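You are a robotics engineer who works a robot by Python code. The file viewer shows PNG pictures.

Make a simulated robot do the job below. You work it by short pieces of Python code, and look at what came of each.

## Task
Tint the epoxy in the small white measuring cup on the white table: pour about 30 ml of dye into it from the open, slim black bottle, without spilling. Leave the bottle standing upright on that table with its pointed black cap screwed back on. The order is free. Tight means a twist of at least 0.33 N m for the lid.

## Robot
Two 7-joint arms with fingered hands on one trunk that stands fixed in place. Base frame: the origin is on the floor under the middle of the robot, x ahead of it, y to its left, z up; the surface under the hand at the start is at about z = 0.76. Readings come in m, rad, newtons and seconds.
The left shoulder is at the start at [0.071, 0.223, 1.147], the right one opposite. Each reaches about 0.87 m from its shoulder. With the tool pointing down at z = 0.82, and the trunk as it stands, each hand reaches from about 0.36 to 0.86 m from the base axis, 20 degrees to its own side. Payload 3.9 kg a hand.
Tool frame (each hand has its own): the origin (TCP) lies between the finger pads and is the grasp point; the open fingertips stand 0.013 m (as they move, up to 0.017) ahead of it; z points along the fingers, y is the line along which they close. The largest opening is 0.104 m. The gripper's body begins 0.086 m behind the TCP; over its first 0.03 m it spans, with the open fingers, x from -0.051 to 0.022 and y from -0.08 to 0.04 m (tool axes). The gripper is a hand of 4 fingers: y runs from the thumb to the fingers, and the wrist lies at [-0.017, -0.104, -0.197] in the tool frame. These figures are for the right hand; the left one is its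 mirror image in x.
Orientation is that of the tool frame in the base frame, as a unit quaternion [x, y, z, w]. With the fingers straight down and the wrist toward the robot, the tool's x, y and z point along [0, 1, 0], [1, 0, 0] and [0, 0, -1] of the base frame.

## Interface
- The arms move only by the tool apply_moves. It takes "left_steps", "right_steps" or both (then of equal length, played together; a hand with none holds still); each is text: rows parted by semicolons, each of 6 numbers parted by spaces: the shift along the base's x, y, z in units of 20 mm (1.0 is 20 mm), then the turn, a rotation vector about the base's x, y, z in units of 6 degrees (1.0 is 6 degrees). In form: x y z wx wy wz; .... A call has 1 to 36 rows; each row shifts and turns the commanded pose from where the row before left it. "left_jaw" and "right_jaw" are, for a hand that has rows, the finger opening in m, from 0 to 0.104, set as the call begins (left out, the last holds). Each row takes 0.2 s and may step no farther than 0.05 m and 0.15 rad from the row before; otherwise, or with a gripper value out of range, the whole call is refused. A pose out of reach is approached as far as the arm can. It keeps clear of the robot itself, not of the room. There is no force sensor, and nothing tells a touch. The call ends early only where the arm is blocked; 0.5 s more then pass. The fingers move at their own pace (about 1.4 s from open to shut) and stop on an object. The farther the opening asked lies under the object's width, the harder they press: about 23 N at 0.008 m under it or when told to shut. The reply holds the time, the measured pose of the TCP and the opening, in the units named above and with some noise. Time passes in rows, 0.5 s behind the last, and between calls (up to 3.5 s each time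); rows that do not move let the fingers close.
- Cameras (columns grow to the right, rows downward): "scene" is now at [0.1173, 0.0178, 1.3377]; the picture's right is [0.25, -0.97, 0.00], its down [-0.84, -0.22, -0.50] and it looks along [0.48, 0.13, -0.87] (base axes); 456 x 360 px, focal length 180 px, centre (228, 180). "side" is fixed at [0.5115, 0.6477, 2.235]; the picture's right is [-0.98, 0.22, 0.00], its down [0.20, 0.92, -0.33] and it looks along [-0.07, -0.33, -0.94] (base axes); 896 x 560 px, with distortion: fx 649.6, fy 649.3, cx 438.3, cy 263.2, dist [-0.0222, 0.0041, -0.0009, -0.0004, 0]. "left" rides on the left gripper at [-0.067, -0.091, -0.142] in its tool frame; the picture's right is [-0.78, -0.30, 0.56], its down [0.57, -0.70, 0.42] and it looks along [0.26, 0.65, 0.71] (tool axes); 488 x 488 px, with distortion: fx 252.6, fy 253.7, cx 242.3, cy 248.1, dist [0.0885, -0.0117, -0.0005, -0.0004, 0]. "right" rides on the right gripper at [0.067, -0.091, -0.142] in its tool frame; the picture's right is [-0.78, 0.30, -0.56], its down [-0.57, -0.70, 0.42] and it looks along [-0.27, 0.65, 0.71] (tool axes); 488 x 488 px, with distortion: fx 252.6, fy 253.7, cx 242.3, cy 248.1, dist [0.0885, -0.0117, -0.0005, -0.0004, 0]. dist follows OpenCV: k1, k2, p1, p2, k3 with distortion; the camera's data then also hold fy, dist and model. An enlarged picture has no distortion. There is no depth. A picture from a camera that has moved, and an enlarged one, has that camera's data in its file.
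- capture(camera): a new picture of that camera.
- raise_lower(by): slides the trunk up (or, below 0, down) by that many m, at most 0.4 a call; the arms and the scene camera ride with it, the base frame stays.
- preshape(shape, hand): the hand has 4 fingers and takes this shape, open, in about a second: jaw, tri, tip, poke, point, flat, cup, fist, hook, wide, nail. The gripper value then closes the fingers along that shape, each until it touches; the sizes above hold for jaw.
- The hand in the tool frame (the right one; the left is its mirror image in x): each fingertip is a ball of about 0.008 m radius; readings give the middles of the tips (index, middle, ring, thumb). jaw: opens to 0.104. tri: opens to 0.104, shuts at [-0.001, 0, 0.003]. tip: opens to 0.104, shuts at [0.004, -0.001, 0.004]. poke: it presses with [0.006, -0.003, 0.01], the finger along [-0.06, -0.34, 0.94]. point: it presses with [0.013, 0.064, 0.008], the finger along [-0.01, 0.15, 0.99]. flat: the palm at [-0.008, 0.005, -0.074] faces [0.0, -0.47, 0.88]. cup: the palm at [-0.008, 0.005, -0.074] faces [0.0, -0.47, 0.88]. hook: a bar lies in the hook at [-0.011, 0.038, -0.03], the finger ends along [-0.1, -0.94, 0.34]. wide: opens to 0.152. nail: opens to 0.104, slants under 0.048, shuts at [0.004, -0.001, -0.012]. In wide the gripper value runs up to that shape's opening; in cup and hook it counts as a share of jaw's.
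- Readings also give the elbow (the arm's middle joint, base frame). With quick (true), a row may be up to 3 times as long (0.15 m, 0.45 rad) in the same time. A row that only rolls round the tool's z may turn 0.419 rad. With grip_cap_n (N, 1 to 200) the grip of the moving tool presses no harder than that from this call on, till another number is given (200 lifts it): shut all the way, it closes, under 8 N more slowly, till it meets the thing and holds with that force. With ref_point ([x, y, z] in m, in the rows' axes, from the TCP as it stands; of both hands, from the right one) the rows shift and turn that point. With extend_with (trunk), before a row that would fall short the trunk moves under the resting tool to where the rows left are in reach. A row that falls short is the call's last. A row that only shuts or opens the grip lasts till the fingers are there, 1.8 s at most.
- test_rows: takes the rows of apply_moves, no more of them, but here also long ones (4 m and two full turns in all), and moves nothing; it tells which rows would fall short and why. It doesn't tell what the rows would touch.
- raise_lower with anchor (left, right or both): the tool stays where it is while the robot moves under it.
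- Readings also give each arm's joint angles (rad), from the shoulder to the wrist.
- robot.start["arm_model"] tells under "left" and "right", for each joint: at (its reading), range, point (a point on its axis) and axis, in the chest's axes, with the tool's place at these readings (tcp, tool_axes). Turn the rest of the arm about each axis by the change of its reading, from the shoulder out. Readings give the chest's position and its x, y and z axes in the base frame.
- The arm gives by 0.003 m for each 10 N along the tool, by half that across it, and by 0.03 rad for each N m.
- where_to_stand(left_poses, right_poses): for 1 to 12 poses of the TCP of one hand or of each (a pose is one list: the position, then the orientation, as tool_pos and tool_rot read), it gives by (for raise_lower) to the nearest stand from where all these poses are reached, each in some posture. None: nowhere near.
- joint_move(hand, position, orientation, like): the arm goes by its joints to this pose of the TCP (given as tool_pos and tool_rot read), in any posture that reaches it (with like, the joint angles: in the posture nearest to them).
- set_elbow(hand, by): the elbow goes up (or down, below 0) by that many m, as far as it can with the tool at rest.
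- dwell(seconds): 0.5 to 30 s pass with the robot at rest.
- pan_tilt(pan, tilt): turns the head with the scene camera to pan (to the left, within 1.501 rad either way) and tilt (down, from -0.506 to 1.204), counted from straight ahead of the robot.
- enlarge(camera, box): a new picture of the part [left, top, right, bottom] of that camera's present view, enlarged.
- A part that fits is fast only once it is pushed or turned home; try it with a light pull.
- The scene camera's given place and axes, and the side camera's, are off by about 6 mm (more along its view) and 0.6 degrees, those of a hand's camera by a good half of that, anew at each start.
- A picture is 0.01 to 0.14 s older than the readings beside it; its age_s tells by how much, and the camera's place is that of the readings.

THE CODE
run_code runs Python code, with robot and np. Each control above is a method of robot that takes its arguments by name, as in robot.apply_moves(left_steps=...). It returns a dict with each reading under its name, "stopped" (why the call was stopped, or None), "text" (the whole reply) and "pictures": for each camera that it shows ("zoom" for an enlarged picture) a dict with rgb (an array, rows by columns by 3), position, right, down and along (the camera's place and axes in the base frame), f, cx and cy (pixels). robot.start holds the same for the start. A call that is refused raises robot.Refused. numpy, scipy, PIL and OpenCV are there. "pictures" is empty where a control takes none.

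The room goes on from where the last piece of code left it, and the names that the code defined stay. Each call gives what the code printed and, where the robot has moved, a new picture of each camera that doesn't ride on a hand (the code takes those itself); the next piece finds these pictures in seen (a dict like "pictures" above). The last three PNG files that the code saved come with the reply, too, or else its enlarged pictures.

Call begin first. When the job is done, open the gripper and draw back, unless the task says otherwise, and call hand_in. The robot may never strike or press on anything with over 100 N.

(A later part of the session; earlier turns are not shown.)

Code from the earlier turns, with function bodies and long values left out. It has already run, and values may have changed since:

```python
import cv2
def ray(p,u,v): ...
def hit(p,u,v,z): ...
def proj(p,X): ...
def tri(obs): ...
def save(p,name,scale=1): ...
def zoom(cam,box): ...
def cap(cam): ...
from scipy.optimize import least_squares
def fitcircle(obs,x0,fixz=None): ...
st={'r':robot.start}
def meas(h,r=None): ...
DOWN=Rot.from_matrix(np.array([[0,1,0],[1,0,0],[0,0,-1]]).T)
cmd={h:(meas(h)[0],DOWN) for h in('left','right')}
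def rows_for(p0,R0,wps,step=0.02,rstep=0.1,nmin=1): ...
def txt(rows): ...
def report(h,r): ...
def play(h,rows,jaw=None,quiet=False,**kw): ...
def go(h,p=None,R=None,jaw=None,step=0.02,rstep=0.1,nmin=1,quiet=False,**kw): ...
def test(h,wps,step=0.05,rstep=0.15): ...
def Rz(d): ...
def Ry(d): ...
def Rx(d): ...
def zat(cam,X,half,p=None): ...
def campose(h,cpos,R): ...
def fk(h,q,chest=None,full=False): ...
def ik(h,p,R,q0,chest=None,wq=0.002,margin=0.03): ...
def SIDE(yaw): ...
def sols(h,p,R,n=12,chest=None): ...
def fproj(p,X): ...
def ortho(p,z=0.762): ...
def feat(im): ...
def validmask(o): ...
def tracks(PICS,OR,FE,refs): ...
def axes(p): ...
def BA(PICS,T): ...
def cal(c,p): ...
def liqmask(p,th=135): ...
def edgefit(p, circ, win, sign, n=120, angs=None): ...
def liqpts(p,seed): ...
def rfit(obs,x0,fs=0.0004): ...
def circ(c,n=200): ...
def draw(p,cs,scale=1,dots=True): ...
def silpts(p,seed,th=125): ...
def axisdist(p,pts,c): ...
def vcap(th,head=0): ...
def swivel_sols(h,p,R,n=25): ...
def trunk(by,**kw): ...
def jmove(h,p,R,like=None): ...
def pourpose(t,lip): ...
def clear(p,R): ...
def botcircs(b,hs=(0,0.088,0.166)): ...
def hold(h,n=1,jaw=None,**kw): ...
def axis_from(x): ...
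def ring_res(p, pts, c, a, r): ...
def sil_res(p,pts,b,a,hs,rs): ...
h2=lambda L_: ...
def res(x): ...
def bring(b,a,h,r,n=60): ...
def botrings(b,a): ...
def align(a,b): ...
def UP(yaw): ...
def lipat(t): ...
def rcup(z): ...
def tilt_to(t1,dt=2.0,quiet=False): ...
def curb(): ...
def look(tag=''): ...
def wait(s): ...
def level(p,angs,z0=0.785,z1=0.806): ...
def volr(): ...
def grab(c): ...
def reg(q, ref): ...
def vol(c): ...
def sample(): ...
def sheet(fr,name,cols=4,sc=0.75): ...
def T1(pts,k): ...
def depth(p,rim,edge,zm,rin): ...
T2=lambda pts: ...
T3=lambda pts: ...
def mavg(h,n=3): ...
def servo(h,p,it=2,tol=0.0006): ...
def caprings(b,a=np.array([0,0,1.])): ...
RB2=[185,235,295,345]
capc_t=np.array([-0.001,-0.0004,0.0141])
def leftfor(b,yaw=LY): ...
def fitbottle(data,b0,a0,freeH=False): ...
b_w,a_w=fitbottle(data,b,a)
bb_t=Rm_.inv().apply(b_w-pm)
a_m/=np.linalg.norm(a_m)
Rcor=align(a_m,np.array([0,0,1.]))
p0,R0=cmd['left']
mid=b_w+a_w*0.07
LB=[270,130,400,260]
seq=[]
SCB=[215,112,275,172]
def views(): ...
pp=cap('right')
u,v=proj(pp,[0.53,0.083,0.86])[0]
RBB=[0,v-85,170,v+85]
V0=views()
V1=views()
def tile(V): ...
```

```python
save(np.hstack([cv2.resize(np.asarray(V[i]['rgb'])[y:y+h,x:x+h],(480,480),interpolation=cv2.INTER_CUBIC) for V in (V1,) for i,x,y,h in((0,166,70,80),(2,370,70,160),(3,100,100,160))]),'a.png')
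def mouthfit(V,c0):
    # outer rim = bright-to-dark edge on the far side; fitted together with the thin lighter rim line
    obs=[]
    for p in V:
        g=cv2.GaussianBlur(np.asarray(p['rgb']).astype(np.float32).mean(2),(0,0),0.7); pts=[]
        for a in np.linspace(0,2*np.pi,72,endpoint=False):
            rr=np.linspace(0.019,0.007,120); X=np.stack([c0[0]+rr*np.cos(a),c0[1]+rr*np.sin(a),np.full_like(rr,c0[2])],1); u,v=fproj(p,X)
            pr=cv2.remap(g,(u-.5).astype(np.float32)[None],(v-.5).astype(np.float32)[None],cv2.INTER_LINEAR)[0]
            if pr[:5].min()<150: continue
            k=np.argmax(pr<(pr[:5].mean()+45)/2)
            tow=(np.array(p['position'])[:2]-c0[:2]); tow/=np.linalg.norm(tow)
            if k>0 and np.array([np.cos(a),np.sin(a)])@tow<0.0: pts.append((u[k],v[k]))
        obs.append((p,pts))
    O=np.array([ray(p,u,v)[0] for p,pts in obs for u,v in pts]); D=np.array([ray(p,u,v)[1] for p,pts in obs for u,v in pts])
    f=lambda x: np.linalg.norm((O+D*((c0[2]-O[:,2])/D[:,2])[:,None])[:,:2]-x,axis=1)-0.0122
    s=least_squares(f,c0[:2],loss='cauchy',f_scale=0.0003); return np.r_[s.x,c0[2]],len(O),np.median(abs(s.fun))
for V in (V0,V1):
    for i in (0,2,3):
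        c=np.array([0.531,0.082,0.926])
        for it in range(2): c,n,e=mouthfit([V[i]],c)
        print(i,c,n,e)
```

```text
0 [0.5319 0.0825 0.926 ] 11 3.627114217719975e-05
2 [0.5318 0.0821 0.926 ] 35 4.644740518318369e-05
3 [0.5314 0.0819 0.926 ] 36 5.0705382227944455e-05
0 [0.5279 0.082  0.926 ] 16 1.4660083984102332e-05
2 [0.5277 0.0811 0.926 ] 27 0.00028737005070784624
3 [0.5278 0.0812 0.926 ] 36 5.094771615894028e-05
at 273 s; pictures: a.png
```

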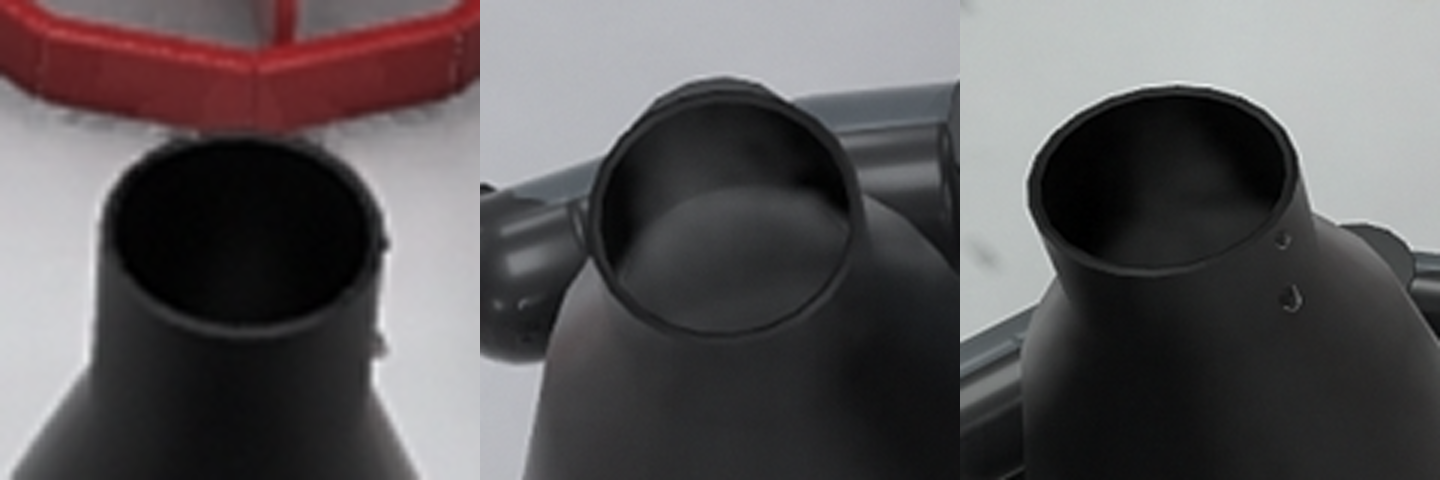

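```python
M1=np.array([0.5278,0.0814,0.926]); a_m=np.array([0.0039,0.0008,0.166]); a_m/=np.linalg.norm(a_m); Rcor=align(a_m,np.array([0,0,1.]))
base=np.r_[M1[:2],0.76]; p0,R0=cmd['left']
go('left',base+Rcor.apply(p0-base),Rcor*R0,nmin=3)
hold('left',3,jaw=0.033); hold('left',3,jaw=0.027); r=hold('left',4,jaw=0.012,grip_cap_n=200); wait(1.5); print(st['r']['left_fingertips'],st['r']['left_width'],st['r']['right_width'])
def mouthnow(V,c=None):
    out=[]
    for i in (0,2,3):
        c=M1.copy()
        try:
            for it in range(2): c,n,e=mouthfit([V[i]],c)
            print(i,c,n,round(e*1000,2)); out.append(c)
        except Exception as ex: print(i,'failed')
    return out
V2=views(); mouthnow(V2); save(tile(V2),'a.png')
```

```text
left t 273.6 pos [0.5547 0.0708 0.8277] err mm [0.2 1.5 2.3] rot err deg [-0.29 -0.05 -0.19] w 0.0415 q [-0.012, 0.225, -0.747, 1.873, 1.817, 1.168, -0.173] stop None
left t 275.1 pos [0.5547 0.0713 0.828 ] err mm [0.2 2.  2.6] rot err deg [-0.29 -0.05 -0.19] w 0.0317 q [-0.012, 0.227, -0.745, 1.874, 1.817, 1.168, -0.173] stop None
left t 276.4 pos [0.5547 0.0713 0.8279] err mm [0.2 2.  2.5] rot err deg [-0.29 -0.05 -0.19] w 0.0299 q [-0.012, 0.227, -0.745, 1.874, 1.817, 1.168, -0.171] stop None
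left t 277.3 pos [0.5549 0.0709 0.828 ] err mm [0.4 1.6 2.6] rot err deg [-0.37 -0.04 -0.11] w 0.0284 q [-0.012, 0.225, -0.745, 1.873, 1.817, 1.168, -0.171] stop None
[[-0.0084, 0.0208, 0.0033], [0.0112, 0.0163, 0.0023], [0.03, 0.0199, 0.0004], [0.0001, -0.0167, 0.0012]] 0.0283 0.0235
0 [0.5251 0.0819 0.926 ] 20 0.02
2 [0.5254 0.0817 0.926 ] 35 0.06
3 [0.525 0.081 0.926] 36 0.05
at 279 s; pictures: scene, side, a.png
```

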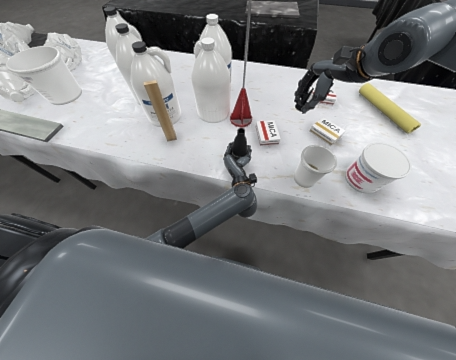

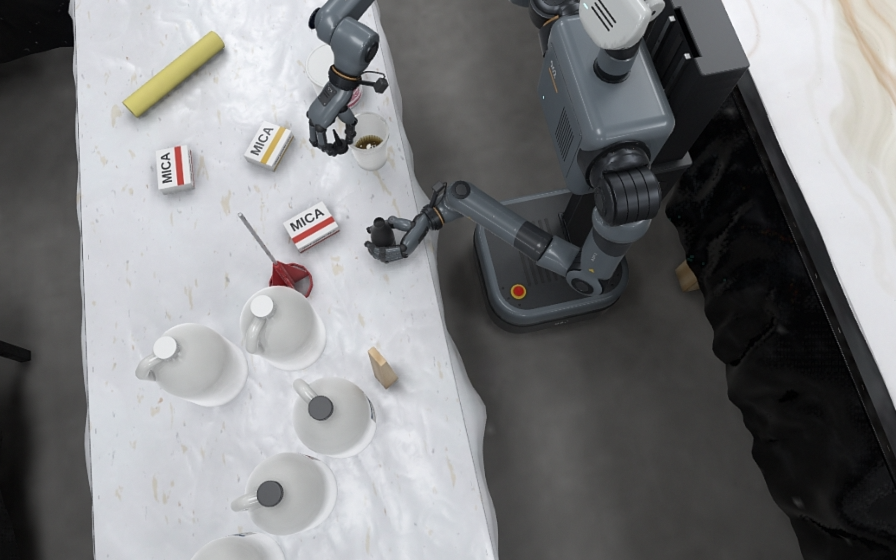

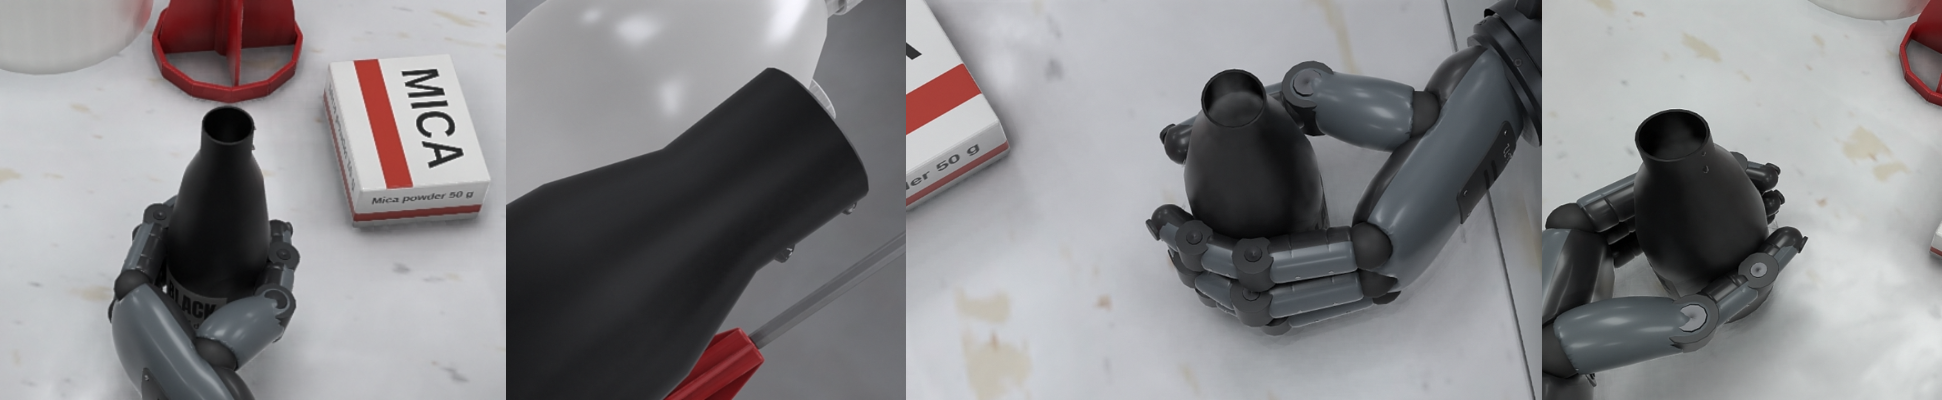

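```python
M2=np.array([0.5252,0.0815,0.926])
def cappose(yaw,zb,c=None):
    c=M2 if c is None else c; R=Rz(yaw)*DOWN; return np.array([c[0],c[1],zb])-R.apply(capc_t),R
Y0_=35
t=test('right',[cappose(Y0_,0.99),cappose(Y0_,0.92)]+[cappose(y,0.915) for y in (0,-30,-60,-90,-120,-150)])
go('right',*cappose(Y0_,0.99),step=0.012,rstep=0.06); go('right',*cappose(Y0_,0.934),step=0.008); servo('right',cappose(Y0_,0.933)[0])
LB2=[310,100,450,240]
def capviews(): return [cal('left',zoom('left',LB2)),cal('right',zoom('right',RB2)),cal('scene',zoom('scene',[212,100,272,160])),cal('side',zoom('side',[325,180,430,250]))]
def gam(p,g=0.6):
    q=dict(p); q['rgb']=255*(np.asarray(p['rgb'])/255.)**g; return q
W=capviews(); save(gam(W[0]),'a.png',2); save(gam(W[1]),'b.png',2); save(tile([gam(w) for w in W[2:]]),'c.png')
```

```text
right hand would fall short: row 8 (row 8: the arm would meet the robot's body; short by 0.001 m and 0.314 rad; another posture of the arm reaches the last pose; with extend_with the robot looks for a place from which the rows are in reach)
right fingertips at the last pose, as now bent (base frame): [[0.516, 0.061, 0.923], [0.507, 0.079, 0.923], [0.517, 0.107, 0.991], [0.547, 0.09, 0.924]]
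right t 282.0 pos [0.5307 0.0824 1.0019] err mm [ 5.7 -0.1 -2.2] rot err deg [0.11 0.2  0.08] w 0.024 q [1.611, 0.801, -1.311, 1.674, -1.789, 1.04, -2.44] stop None
right t 283.8 pos [0.528  0.0832 0.9456] err mm [ 3.   0.7 -2.5] rot err deg [0.26 0.25 0.08] w 0.024 q [1.543, 0.771, -1.368, 1.689, -1.895, 0.967, -2.379] stop None
right at [0.5249 0.0818 0.9468] off mm [-0.1 -0.7 -0.3]
at 288 s; pictures: scene, side, a.png, b.png, c.png
```

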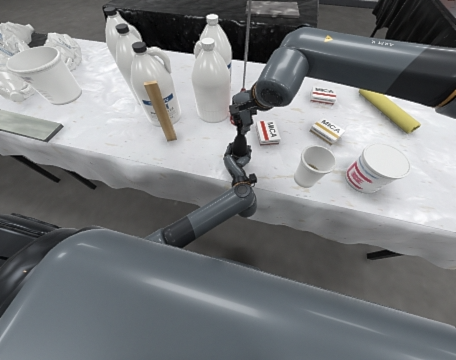

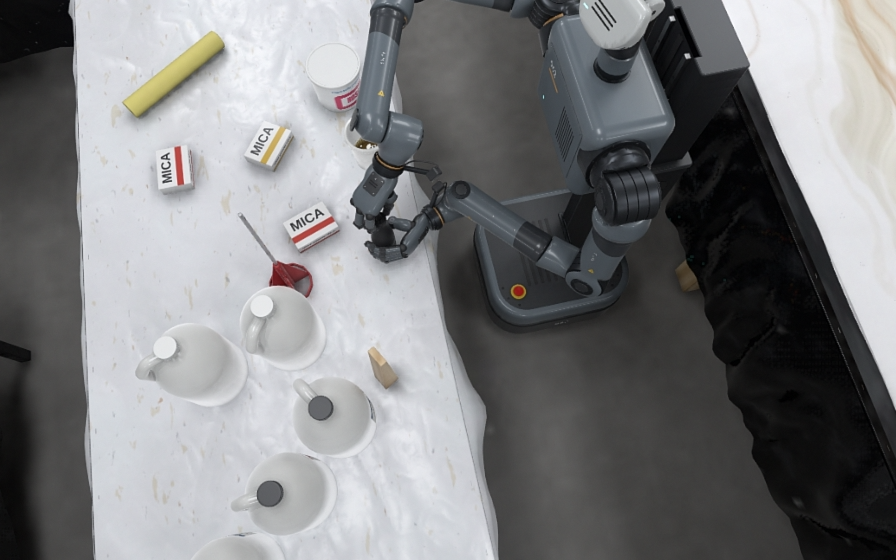

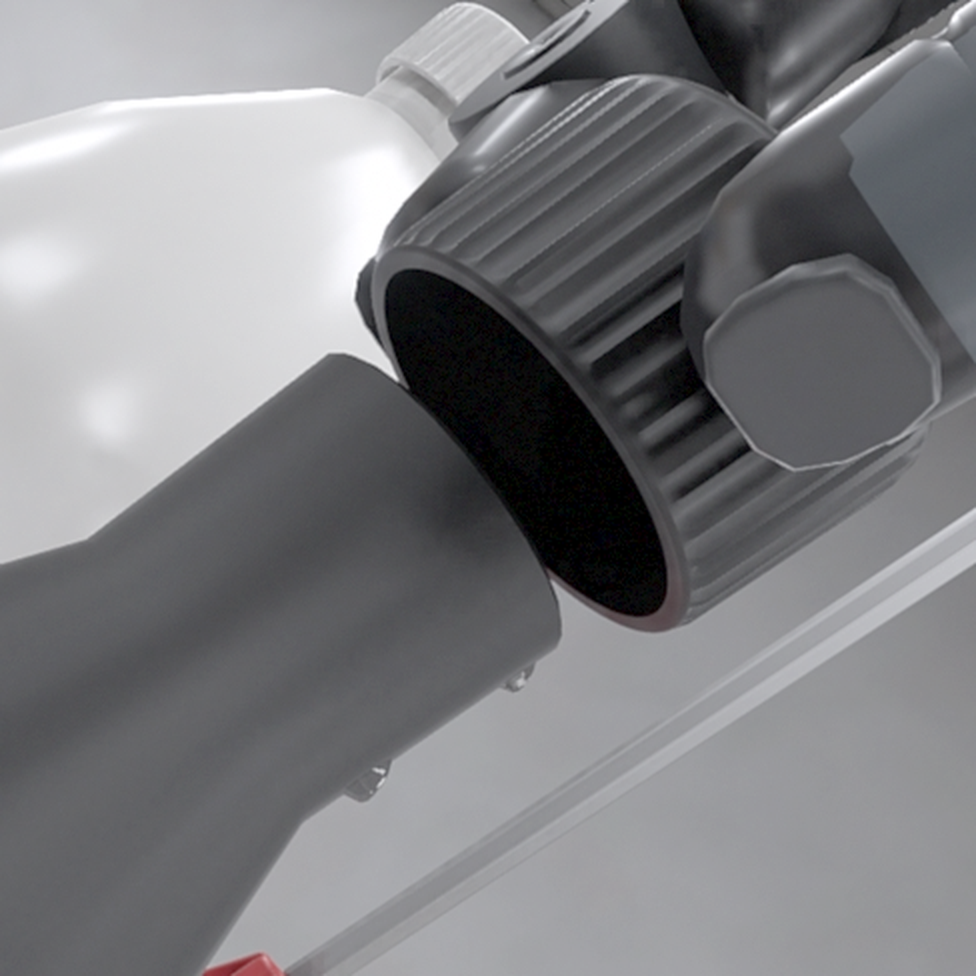

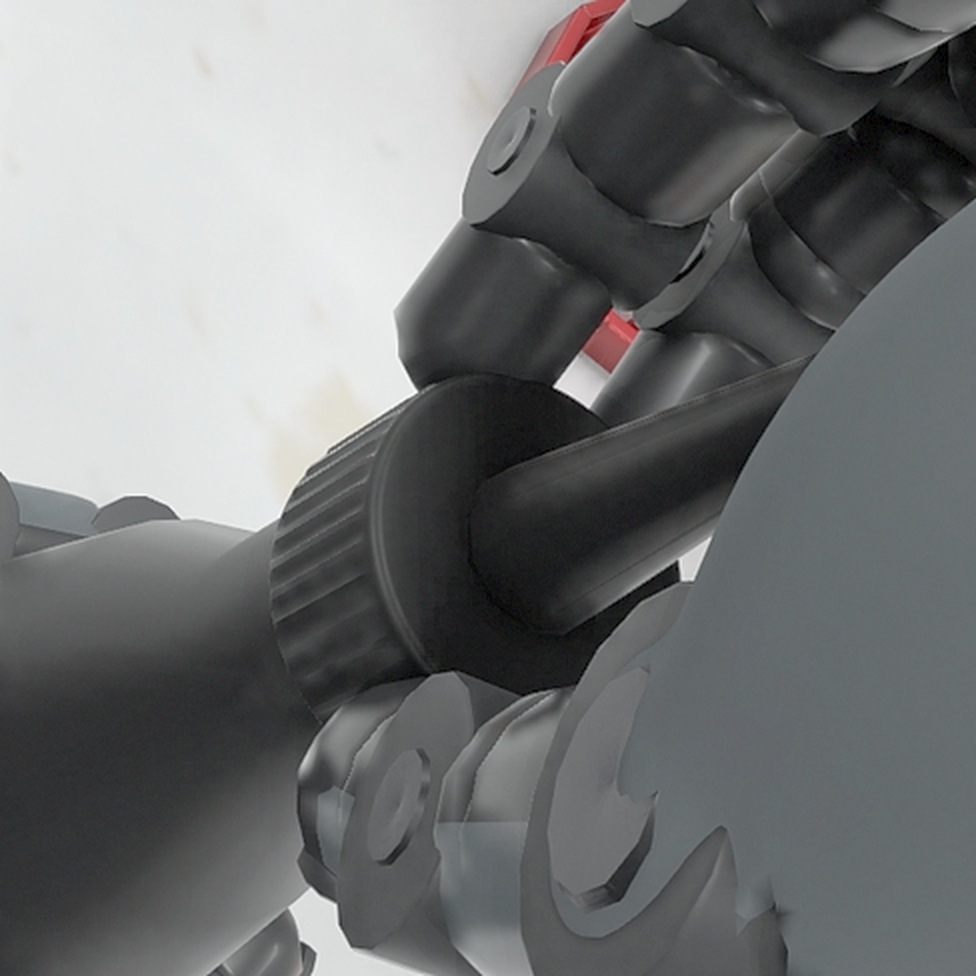

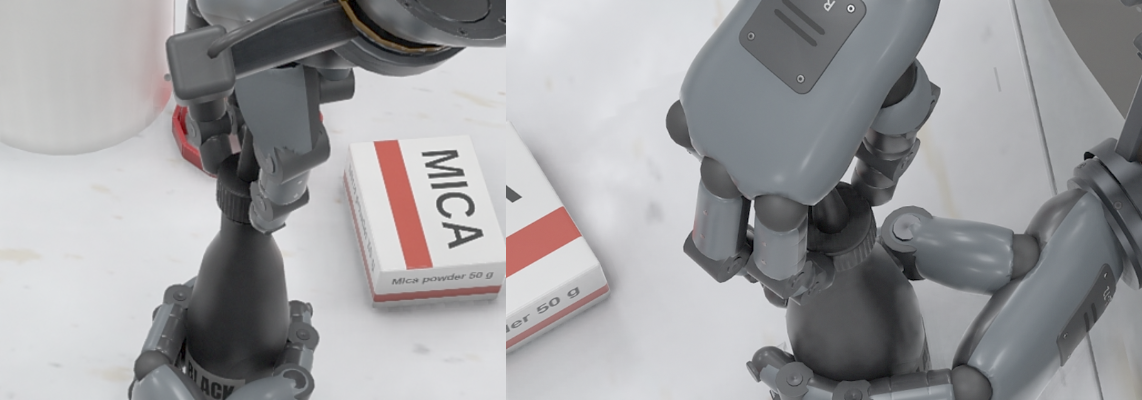

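```python
pL=W[0]
def vplane_off(p,u,v,c):
    o,d=ray(p,u,v); n=np.array([-d[1],d[0],0]); n/=np.linalg.norm(n); return (o-c)@n,n
for nm,pts in (('neck top',[(330,353),(558,648)]),('neck low',[(92,541),(303,822)]),('cap low',[(385,255),(685,620)]),('cap top',[(590,92),(905,470)])):
    o=[vplane_off(pL,u/2,v/2,M2)[0] for u,v in pts]; print(nm,np.round(np.array(o)*1000,2),'mid',np.mean(o)*1000,'half',np.ptp(o)*500)
print(vplane_off(pL,240,240,M2)[1])
capr=h2([(371,290),(385,255),(415,245),(500,290),(590,385),(660,490),(690,590),(680,622),(655,631),(600,612),(550,572),(408,390)])
nk=h2([(330,353),(352,355),(408,390),(480,470),(550,572),(561,630)])
def cfit(p,pts,r,x0):
    def f(x):
        return ring_res(p,pts,x,np.array([0,0,1.]),r)
    from scipy.optimize import minimize
    s=minimize(lambda y: np.sum(np.square(f(x0+y/1000)))*1e6,np.zeros(3),method='Nelder-Mead',options=dict(initial_simplex=np.vstack([np.zeros(3),2*np.eye(3)]),xatol=0.01,fatol=1e-5)); return x0+s.x/1000,s.fun
print('cap',cfit(pL,capr,0.015,M2+[0,0,0.008])); print('neck',cfit(pL,nk,0.0122,M2))
pm,Rm=meas('right'); cb=pm+Rm.apply(capc_t); print('cap base by arm',cb)
rings=[bring(cb,np.array([0,0,1.]),0,.015),bring(cb,np.array([0,0,1.]),.015,.015),bring(M2,np.array([0,0,1.]),0,.0122),bring(M2,np.array([0,0,1.]),-0.078,.0268)]
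save(draw(gam(W[3]),rings,2)[400:1000,600:1300],'a.png',1.5); save(draw(gam(W[2]),rings,3)[300:900,400:900],'b.png',1.5)
```

```text
neck top [ 12.2 -12.4] mid -0.10052275463427914 half 12.296549714448652
neck low [ 12.05 -12.17] mid -0.0621635784863548 half 12.1097671106564
cap low [ 15.03 -15.55] mid -0.25835257404071416 half 15.29140071007987
cap top [ 15.1  -15.62] mid -0.2581487896861608 half 15.361802360144912
[-0.4037  0.9149  0.    ]
cap (array([0.5212, 0.0795, 0.9337]), np.float64(0.4371850234836242))
neck (array([0.5271, 0.0825, 0.9295]), np.float64(0.03475585340729596))
cap base by arm [0.5251 0.0808 0.9327]
at 288 s; pictures: a.png, b.png
```

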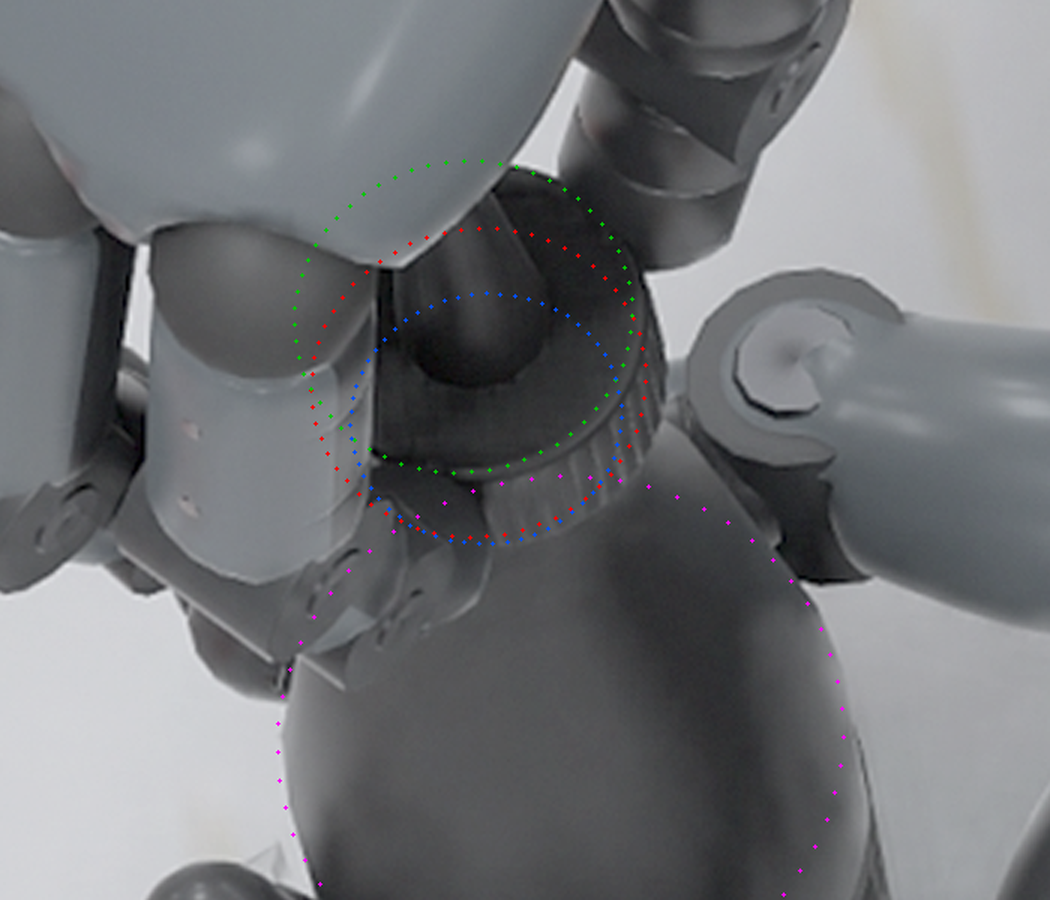

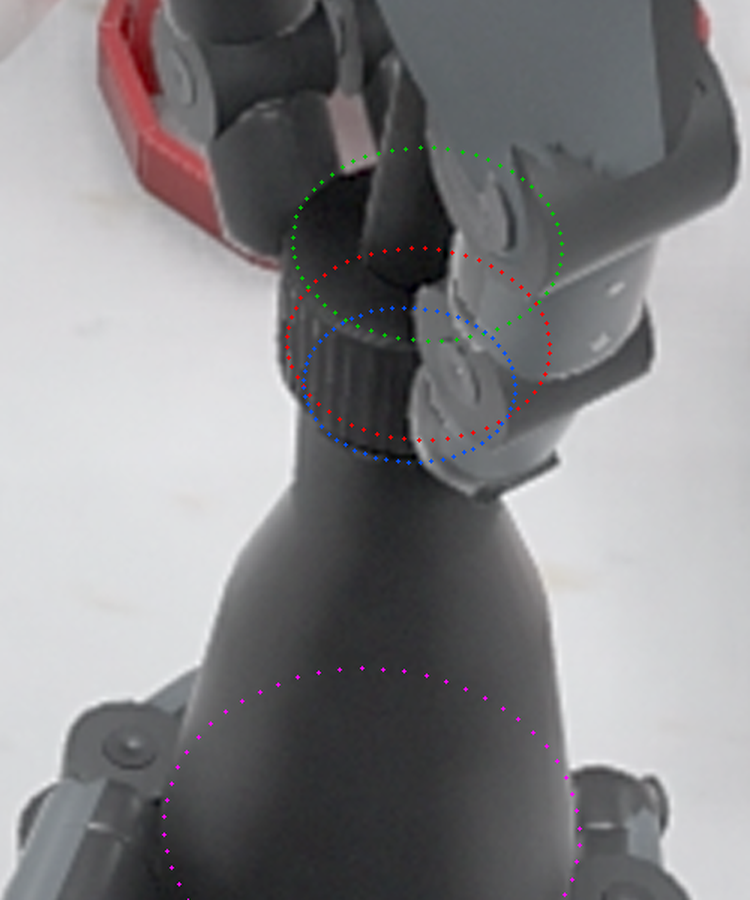

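```python
capc_t=np.array([-0.0004,-0.0012,0.0141])
seq=[]
def snapL(label):
    im=gam(zoom('left',LB2))['rgb'].astype(np.uint8).copy(); cv2.putText(im,label,(5,475),0,0.7,(255,0,0),2); return im
def capstate():
    pm,Rm=meas('right'); return pm+Rm.apply(capc_t)
for i in range(6):
    cb=capstate(); e=np.clip((M2-cb)[:2]*0.7,-0.001,0.001)
    go('right',cmd['right'][0]+[e[0],e[1],-0.0017],nmin=2,quiet=True); wait(0.5); cb=capstate(); pm,Rm=meas('right')
    print(i,'cap base',cb,'z err',round((pm-cmd['right'][0])[2]*1000,1),'rot',np.round(np.degrees((Rm*cmd['right'][1].inv()).as_rotvec()),2),st['r']['right_width'])
    seq.append(snapL('%.4f'%cb[2]))
save(np.vstack([np.hstack(seq[:3]),np.hstack(seq[3:])]),'a.png')
```

```text
0 cap base [0.5252 0.0812 0.9324] z err -1.4 rot [0.21 0.15 0.08] 0.0238
1 cap base [0.5246 0.0826 0.9313] z err -0.8 rot [0.21 0.15 0.08] 0.0238
2 cap base [0.5262 0.0821 0.9297] z err -0.7 rot [0.21 0.15 0.08] 0.0244
3 cap base [0.5244 0.0807 0.9256] z err -3.0 rot [0.21 0.15 0.08] 0.0244
4 cap base [0.5256 0.0803 0.9254] z err -1.5 rot [0.21 0.15 0.08] 0.0244
5 cap base [0.5249 0.0818 0.924 ] z err -1.2 rot [0.21 0.15 0.08] 0.0241
at 294 s; pictures: scene, side, a.png
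```

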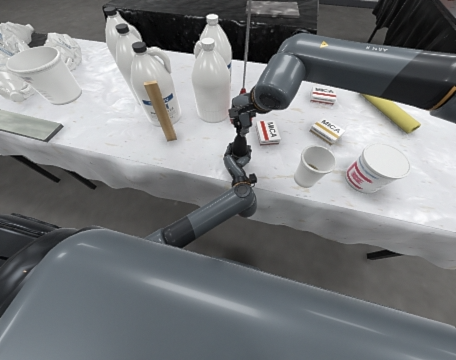

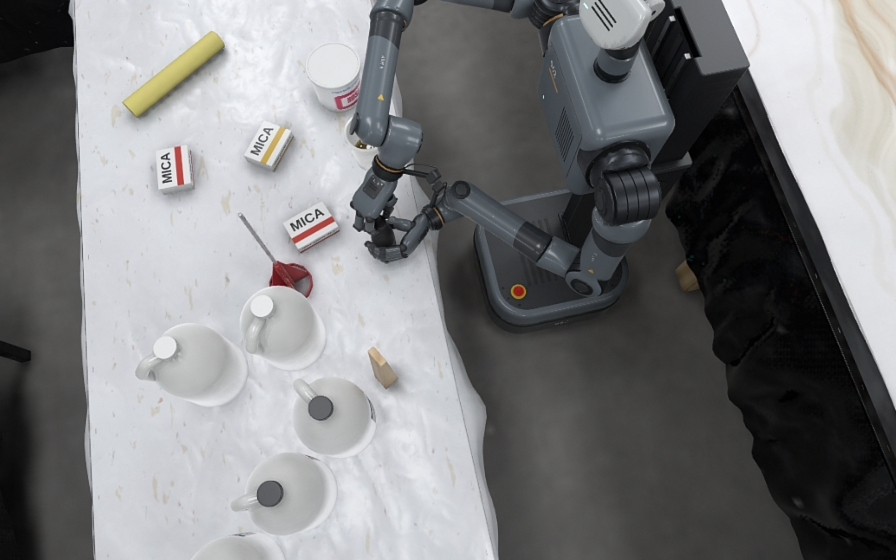

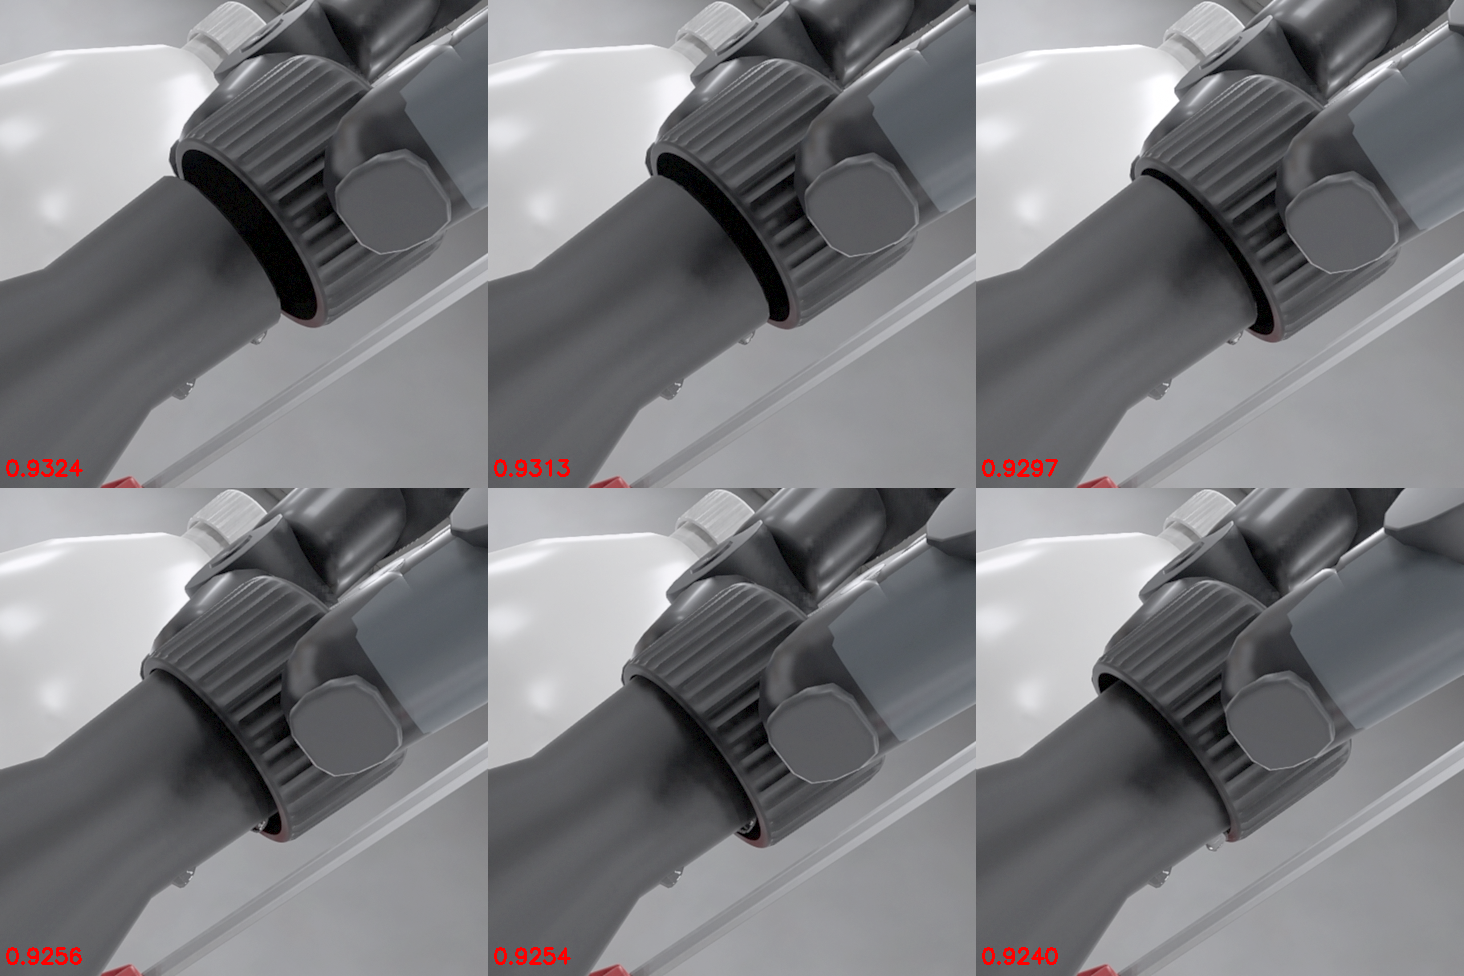

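```python
seq=[]
for i in range(6):
    cb=capstate(); e=np.clip((M2-cb)[:2]*0.4,-0.0005,0.0005)
    go('right',cmd['right'][0]+[e[0],e[1],-0.0016],nmin=2,quiet=True); wait(0.5); cb=capstate(); pm,Rm=meas('right'); ze=(pm-cmd['right'][0])[2]
    print(i,'cap base',cb,'z err',round(ze*1000,1),'rot',np.round(np.degrees((Rm*cmd['right'][1].inv()).as_rotvec()),2),st['r']['right_width'],np.array(st['r']['right_fingertips'])[[0,1,3],2])
    seq.append(snapL('%.4f'%cb[2]))
    if ze>0.0012: break
while len(seq)<6: seq.append(np.zeros_like(seq[0]))
save(np.vstack([np.hstack(seq[:3]),np.hstack(seq[3:])]),'a.png')
```

```text
0 cap base [0.5248 0.0829 0.9209] z err -2.7 rot [0.21 0.15 0.08] 0.0242 [0.0042 0.0036 0.0031]
1 cap base [0.5248 0.0818 0.9212] z err -0.8 rot [0.21 0.15 0.08] 0.0244 [0.0042 0.0036 0.0032]
2 cap base [0.5257 0.0815 0.9183] z err -2.1 rot [0.21 0.15 0.08] 0.0244 [0.0042 0.0036 0.0032]
3 cap base [0.526  0.0818 0.918 ] z err -0.8 rot [0.21 0.15 0.08] 0.0248 [0.0042 0.0044 0.0032]
4 cap base [0.5229 0.08   0.9176] z err 0.4 rot [ 0.51 -0.01  0.08] 0.0249 [0.0036 0.0044 0.0032]
5 cap base [0.5233 0.0805 0.9173] z err 1.7 rot [ 0.61 -0.06  0.08] 0.025 [0.0039 0.0038 0.002 ]
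at 301 s; pictures: scene, side, a.png
```

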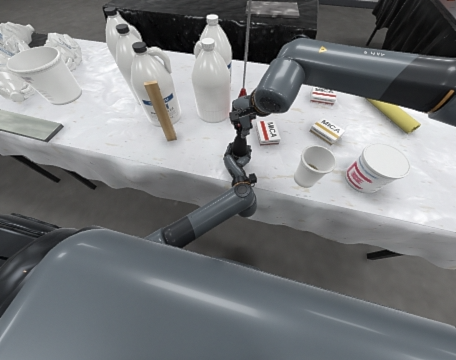

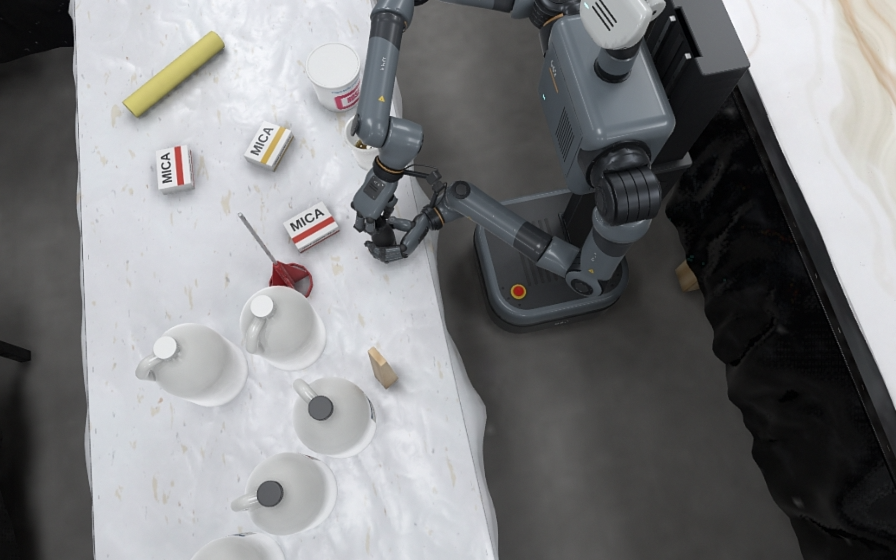

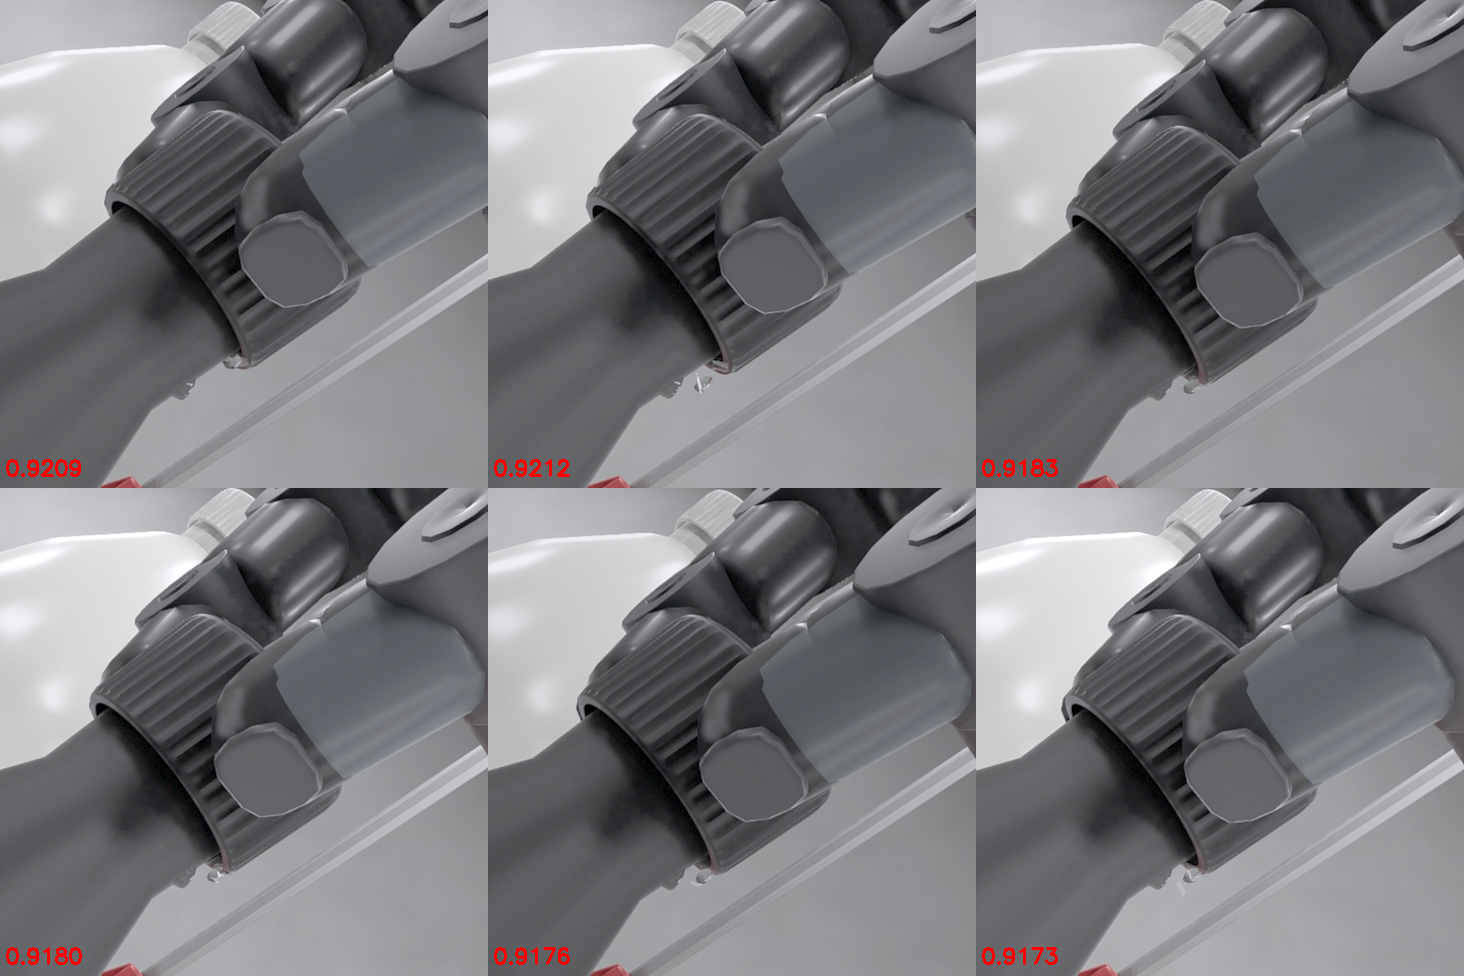

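```python
yaw={'y':Y0_}
def twist(dy,dz=0,n=5,fb=0.5):
    p0,R0=cmd['right']; c=p0+R0.apply(capc_t); e=np.clip((M2-capstate())[:2]*fb,-0.0012,0.0012); wps=[]
    for k in range(1,n+1):
        R=Rz(yaw['y']+dy*k/n)*DOWN; wps.append((c+np.r_[e,dz]*k/n-R.apply(capc_t),R))
    play('right',rows_for(p0,R0,wps,step=0.04,rstep=0.14),quiet=True); yaw['y']+=dy
def status(tag=''):
    pm,Rm=meas('right'); pl_,Rl=meas('left'); r=st['r']
    print(tag,'yaw',yaw['y'],'cap',capstate(),'err',np.round((pm-cmd['right'][0])*1000,1),'rot',np.round(np.degrees((Rm*cmd['right'][1].inv()).as_rotvec()),2),'w',r['right_width'],'| L',np.round((pl_-cmd['left'][0])*1000,1),np.round(np.degrees((Rl*cmd['left'][1].inv()).as_rotvec()),2),r['left_width'])
def grid(seq,name,cols=4,sc=0.8):
    seq=list(seq)
    while len(seq)%cols: seq.append(np.zeros_like(seq[0]))
    save(np.vstack([np.hstack(seq[i:i+cols]) for i in range(0,len(seq),cols)]),name,sc)
LABB=[208,140,268,200]; lab0=zoom('scene',LABB)
go('right',cmd['right'][0]+[0,0,0.0008],quiet=True)
seq=[]
for i in range(10):
    twist(-15,-0.0001); status(); seq.append(snapL('%d'%yaw['y']))
print(st['r']['right_joint angles'])
grid(seq,'a.png',5,0.7); save(np.hstack([gam(lab0)['rgb'],gam(zoom('scene',LABB))['rgb']]),'b.png',1.5)
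```

```text
yaw 20 cap [0.527  0.081  0.9173] err [ 3.8 -2.   1. ] rot [ 0.28 -0.2   0.2 ] w 0.0245 | L [0.2 1.6 3.6] [-0.22 -0.14 -0.28] 0.0277
 yaw 5 cap [0.5265 0.0809 0.917 ] err [ 4.2 -2.4  0.8] rot [ 0.33 -0.15  0.75] w 0.0245 | L [-0.   1.4  3.6] [-0.22 -0.14 -0.28] 0.0275
 yaw -10 cap [0.5268 0.0816 0.9168] err [ 5.2 -1.9  0.7] rot [0.09 0.07 0.34] w 0.0245 | L [0.1 1.5 3.6] [-0.24 -0.22 -0.27] 0.0275
 yaw -25 cap [0.525  0.0836 0.9169] err [4.1 0.1 0.9] rot [ 0.18 -0.29  0.35] w 0.0241 | L [-0.2  1.3  3.6] [-0.14 -0.15 -0.2 ] 0.0276
 yaw -40 cap [0.525  0.0814 0.9153] err [ 4.  -1.  -0.6] rot [ 0.35 -0.21  0.16] w 0.0241 | L [-0.   1.1  4.4] [-0.14 -0.15 -0.2 ] 0.0276
 yaw -55 cap [0.5245 0.0815 0.9156] err [ 3.4 -0.9 -0.2] rot [-0.12 -0.4   0.17] w 0.0261 | L [-0.   1.5  4.3] [-0.14 -0.15 -0.04] 0.0275
 yaw -70 cap [0.5246 0.0807 0.9158] err [ 3.1 -1.7  0.1] rot [ 0.19 -0.43  0.39] w 0.0253 | L [-0.1  1.   4.4] [ 0.09 -0.27 -0.11] 0.0274
 yaw -85 cap [0.5257 0.082  0.9157] err [ 4.  -0.7  0.1] rot [-0.22 -0.24  0.39] w 0.0252 | L [0.3 2.  3.3] [ 0.01 -0.26 -0.19] 0.0273
 yaw -100 cap [0.5244 0.0813 0.9159] err [ 3.  -1.2  0.4] rot [-0.11  0.01  0.24] w 0.0252 | L [-0.   1.9  3.3] [ 0.09 -0.27 -0.11] 0.0273
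 yaw -115 cap [0.5252 0.0805 0.9159] err [ 3.3 -2.2  0.5] rot [ 0.09 -0.14  0.18] w 0.0252 | L [0.3 1.8 3.2] [ 0.09 -0.27 -0.11] 0.0273
[1.768, -0.012, -1.71, 0.532, -1.307, 2.023, -0.339]
at 317 s; pictures: scene, side, a.png, b.png
```

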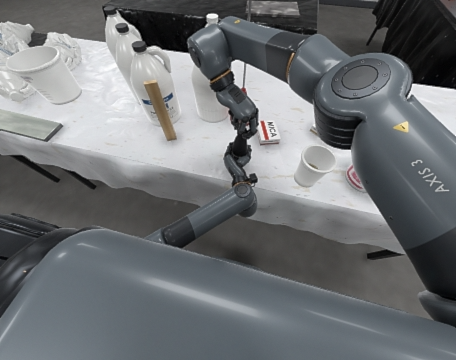

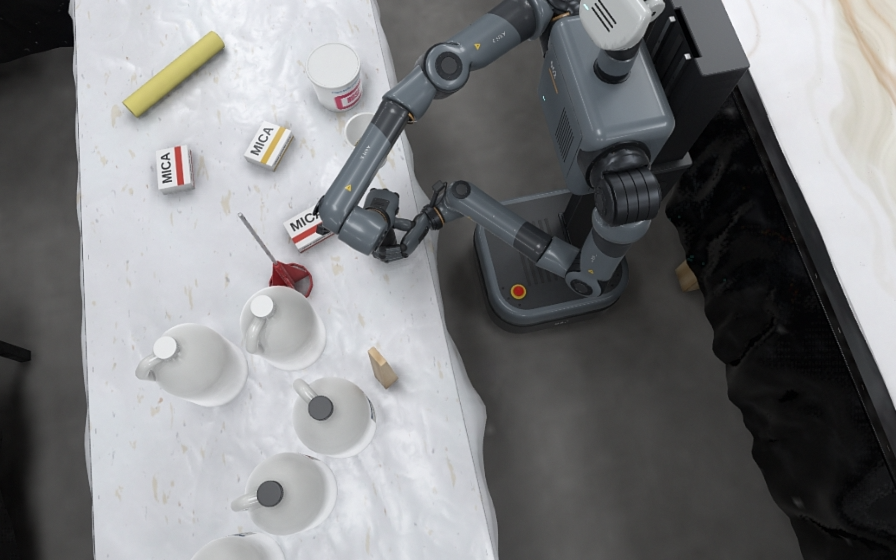

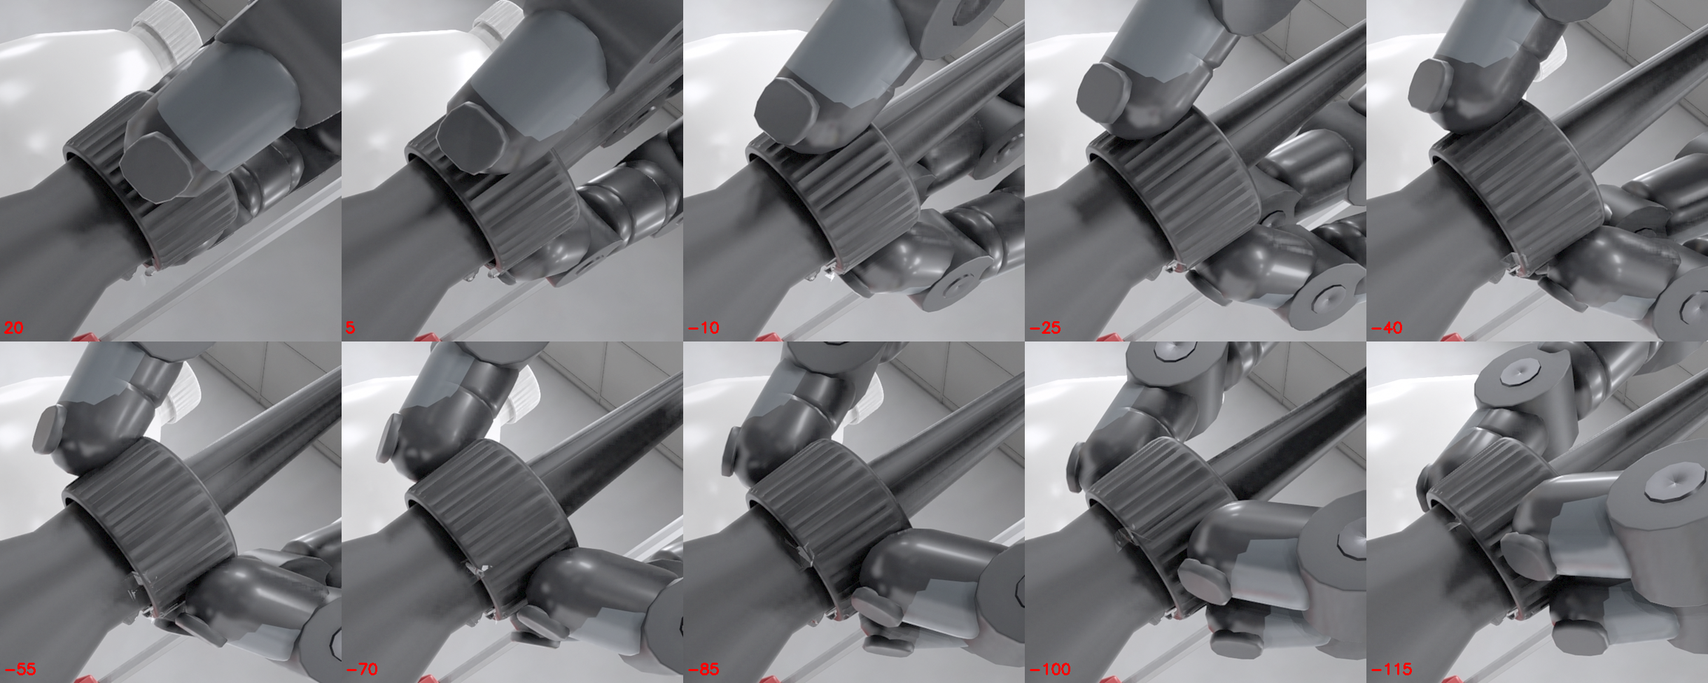

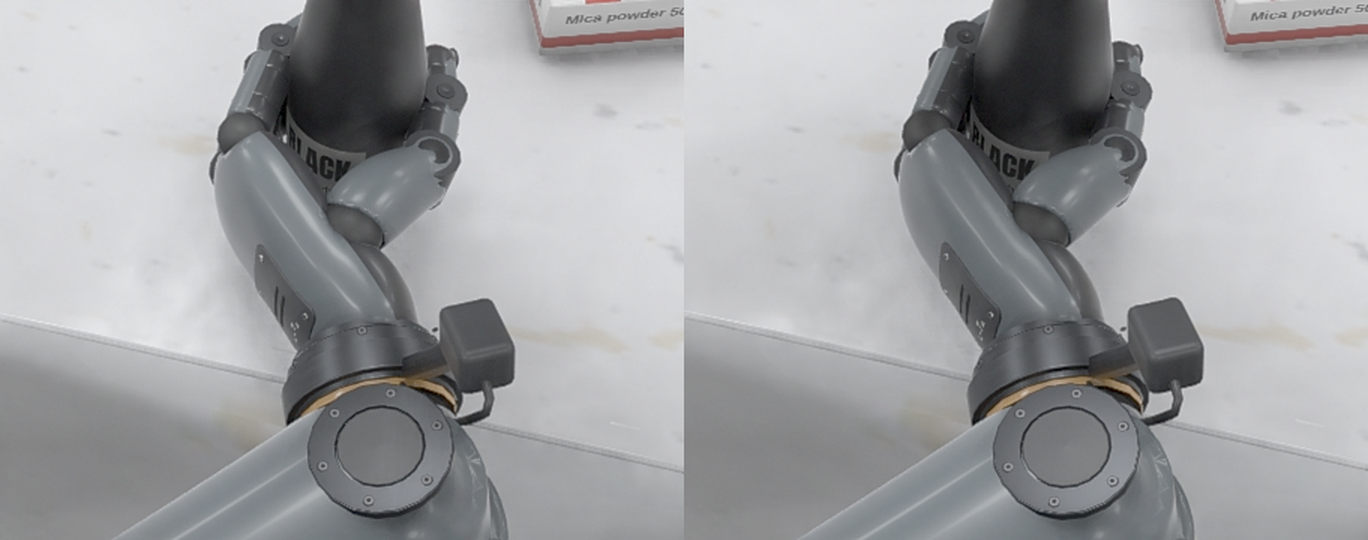

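```python
def rewind(y1=35):
    hold('right',3,jaw=0.055,quiet=True)
    while yaw['y']<y1-1e-6:
        twist(min(30,y1-yaw['y']),0,n=6,fb=0.3)
def center(zb):
    servo('right',cappose(yaw['y'],zb)[0],it=2,tol=0.0009)
def capmeasure():
    im=gam(zoom('left',LB2))['rgb']; return im
rewind(-40); wait(0.5); free1=capmeasure(); rewind(35); center(0.915); status()
r=hold('right',8,jaw=0.0,grip_cap_n=14,quiet=True); status('gripped'); print(r['right_fingertips'])
save(np.hstack([free1,capmeasure(),gam(zoom('right',RB2))['rgb']]),'a.png')
```

```text
right at [0.5259 0.0831 0.9302] off mm [-0.1  0.6  1.1]
 yaw 35 cap [0.5252 0.0821 0.9161] err [ 3.7 -1.2 -0.3] rot [-0.05 -0.1   0.08] w 0.0541 | L [0.8 2.2 3. ] [-0.23 -0.22 -0.11] 0.0268
gripped yaw 35 cap [0.5252 0.082  0.9165] err [ 3.7 -1.3  0.1] rot [-0.05 -0.1   0.08] w 0.0218 | L [0.6 2.2 3.1] [-0.23 -0.22 -0.11] 0.0262
[[0.0089, 0.0172, 0.004], [-0.0108, 0.0162, 0.0032], [-0.0294, -0.0052, -0.0642], [0.0, -0.0228, 0.0028]]
at 338 s; pictures: scene, side, a.png
```

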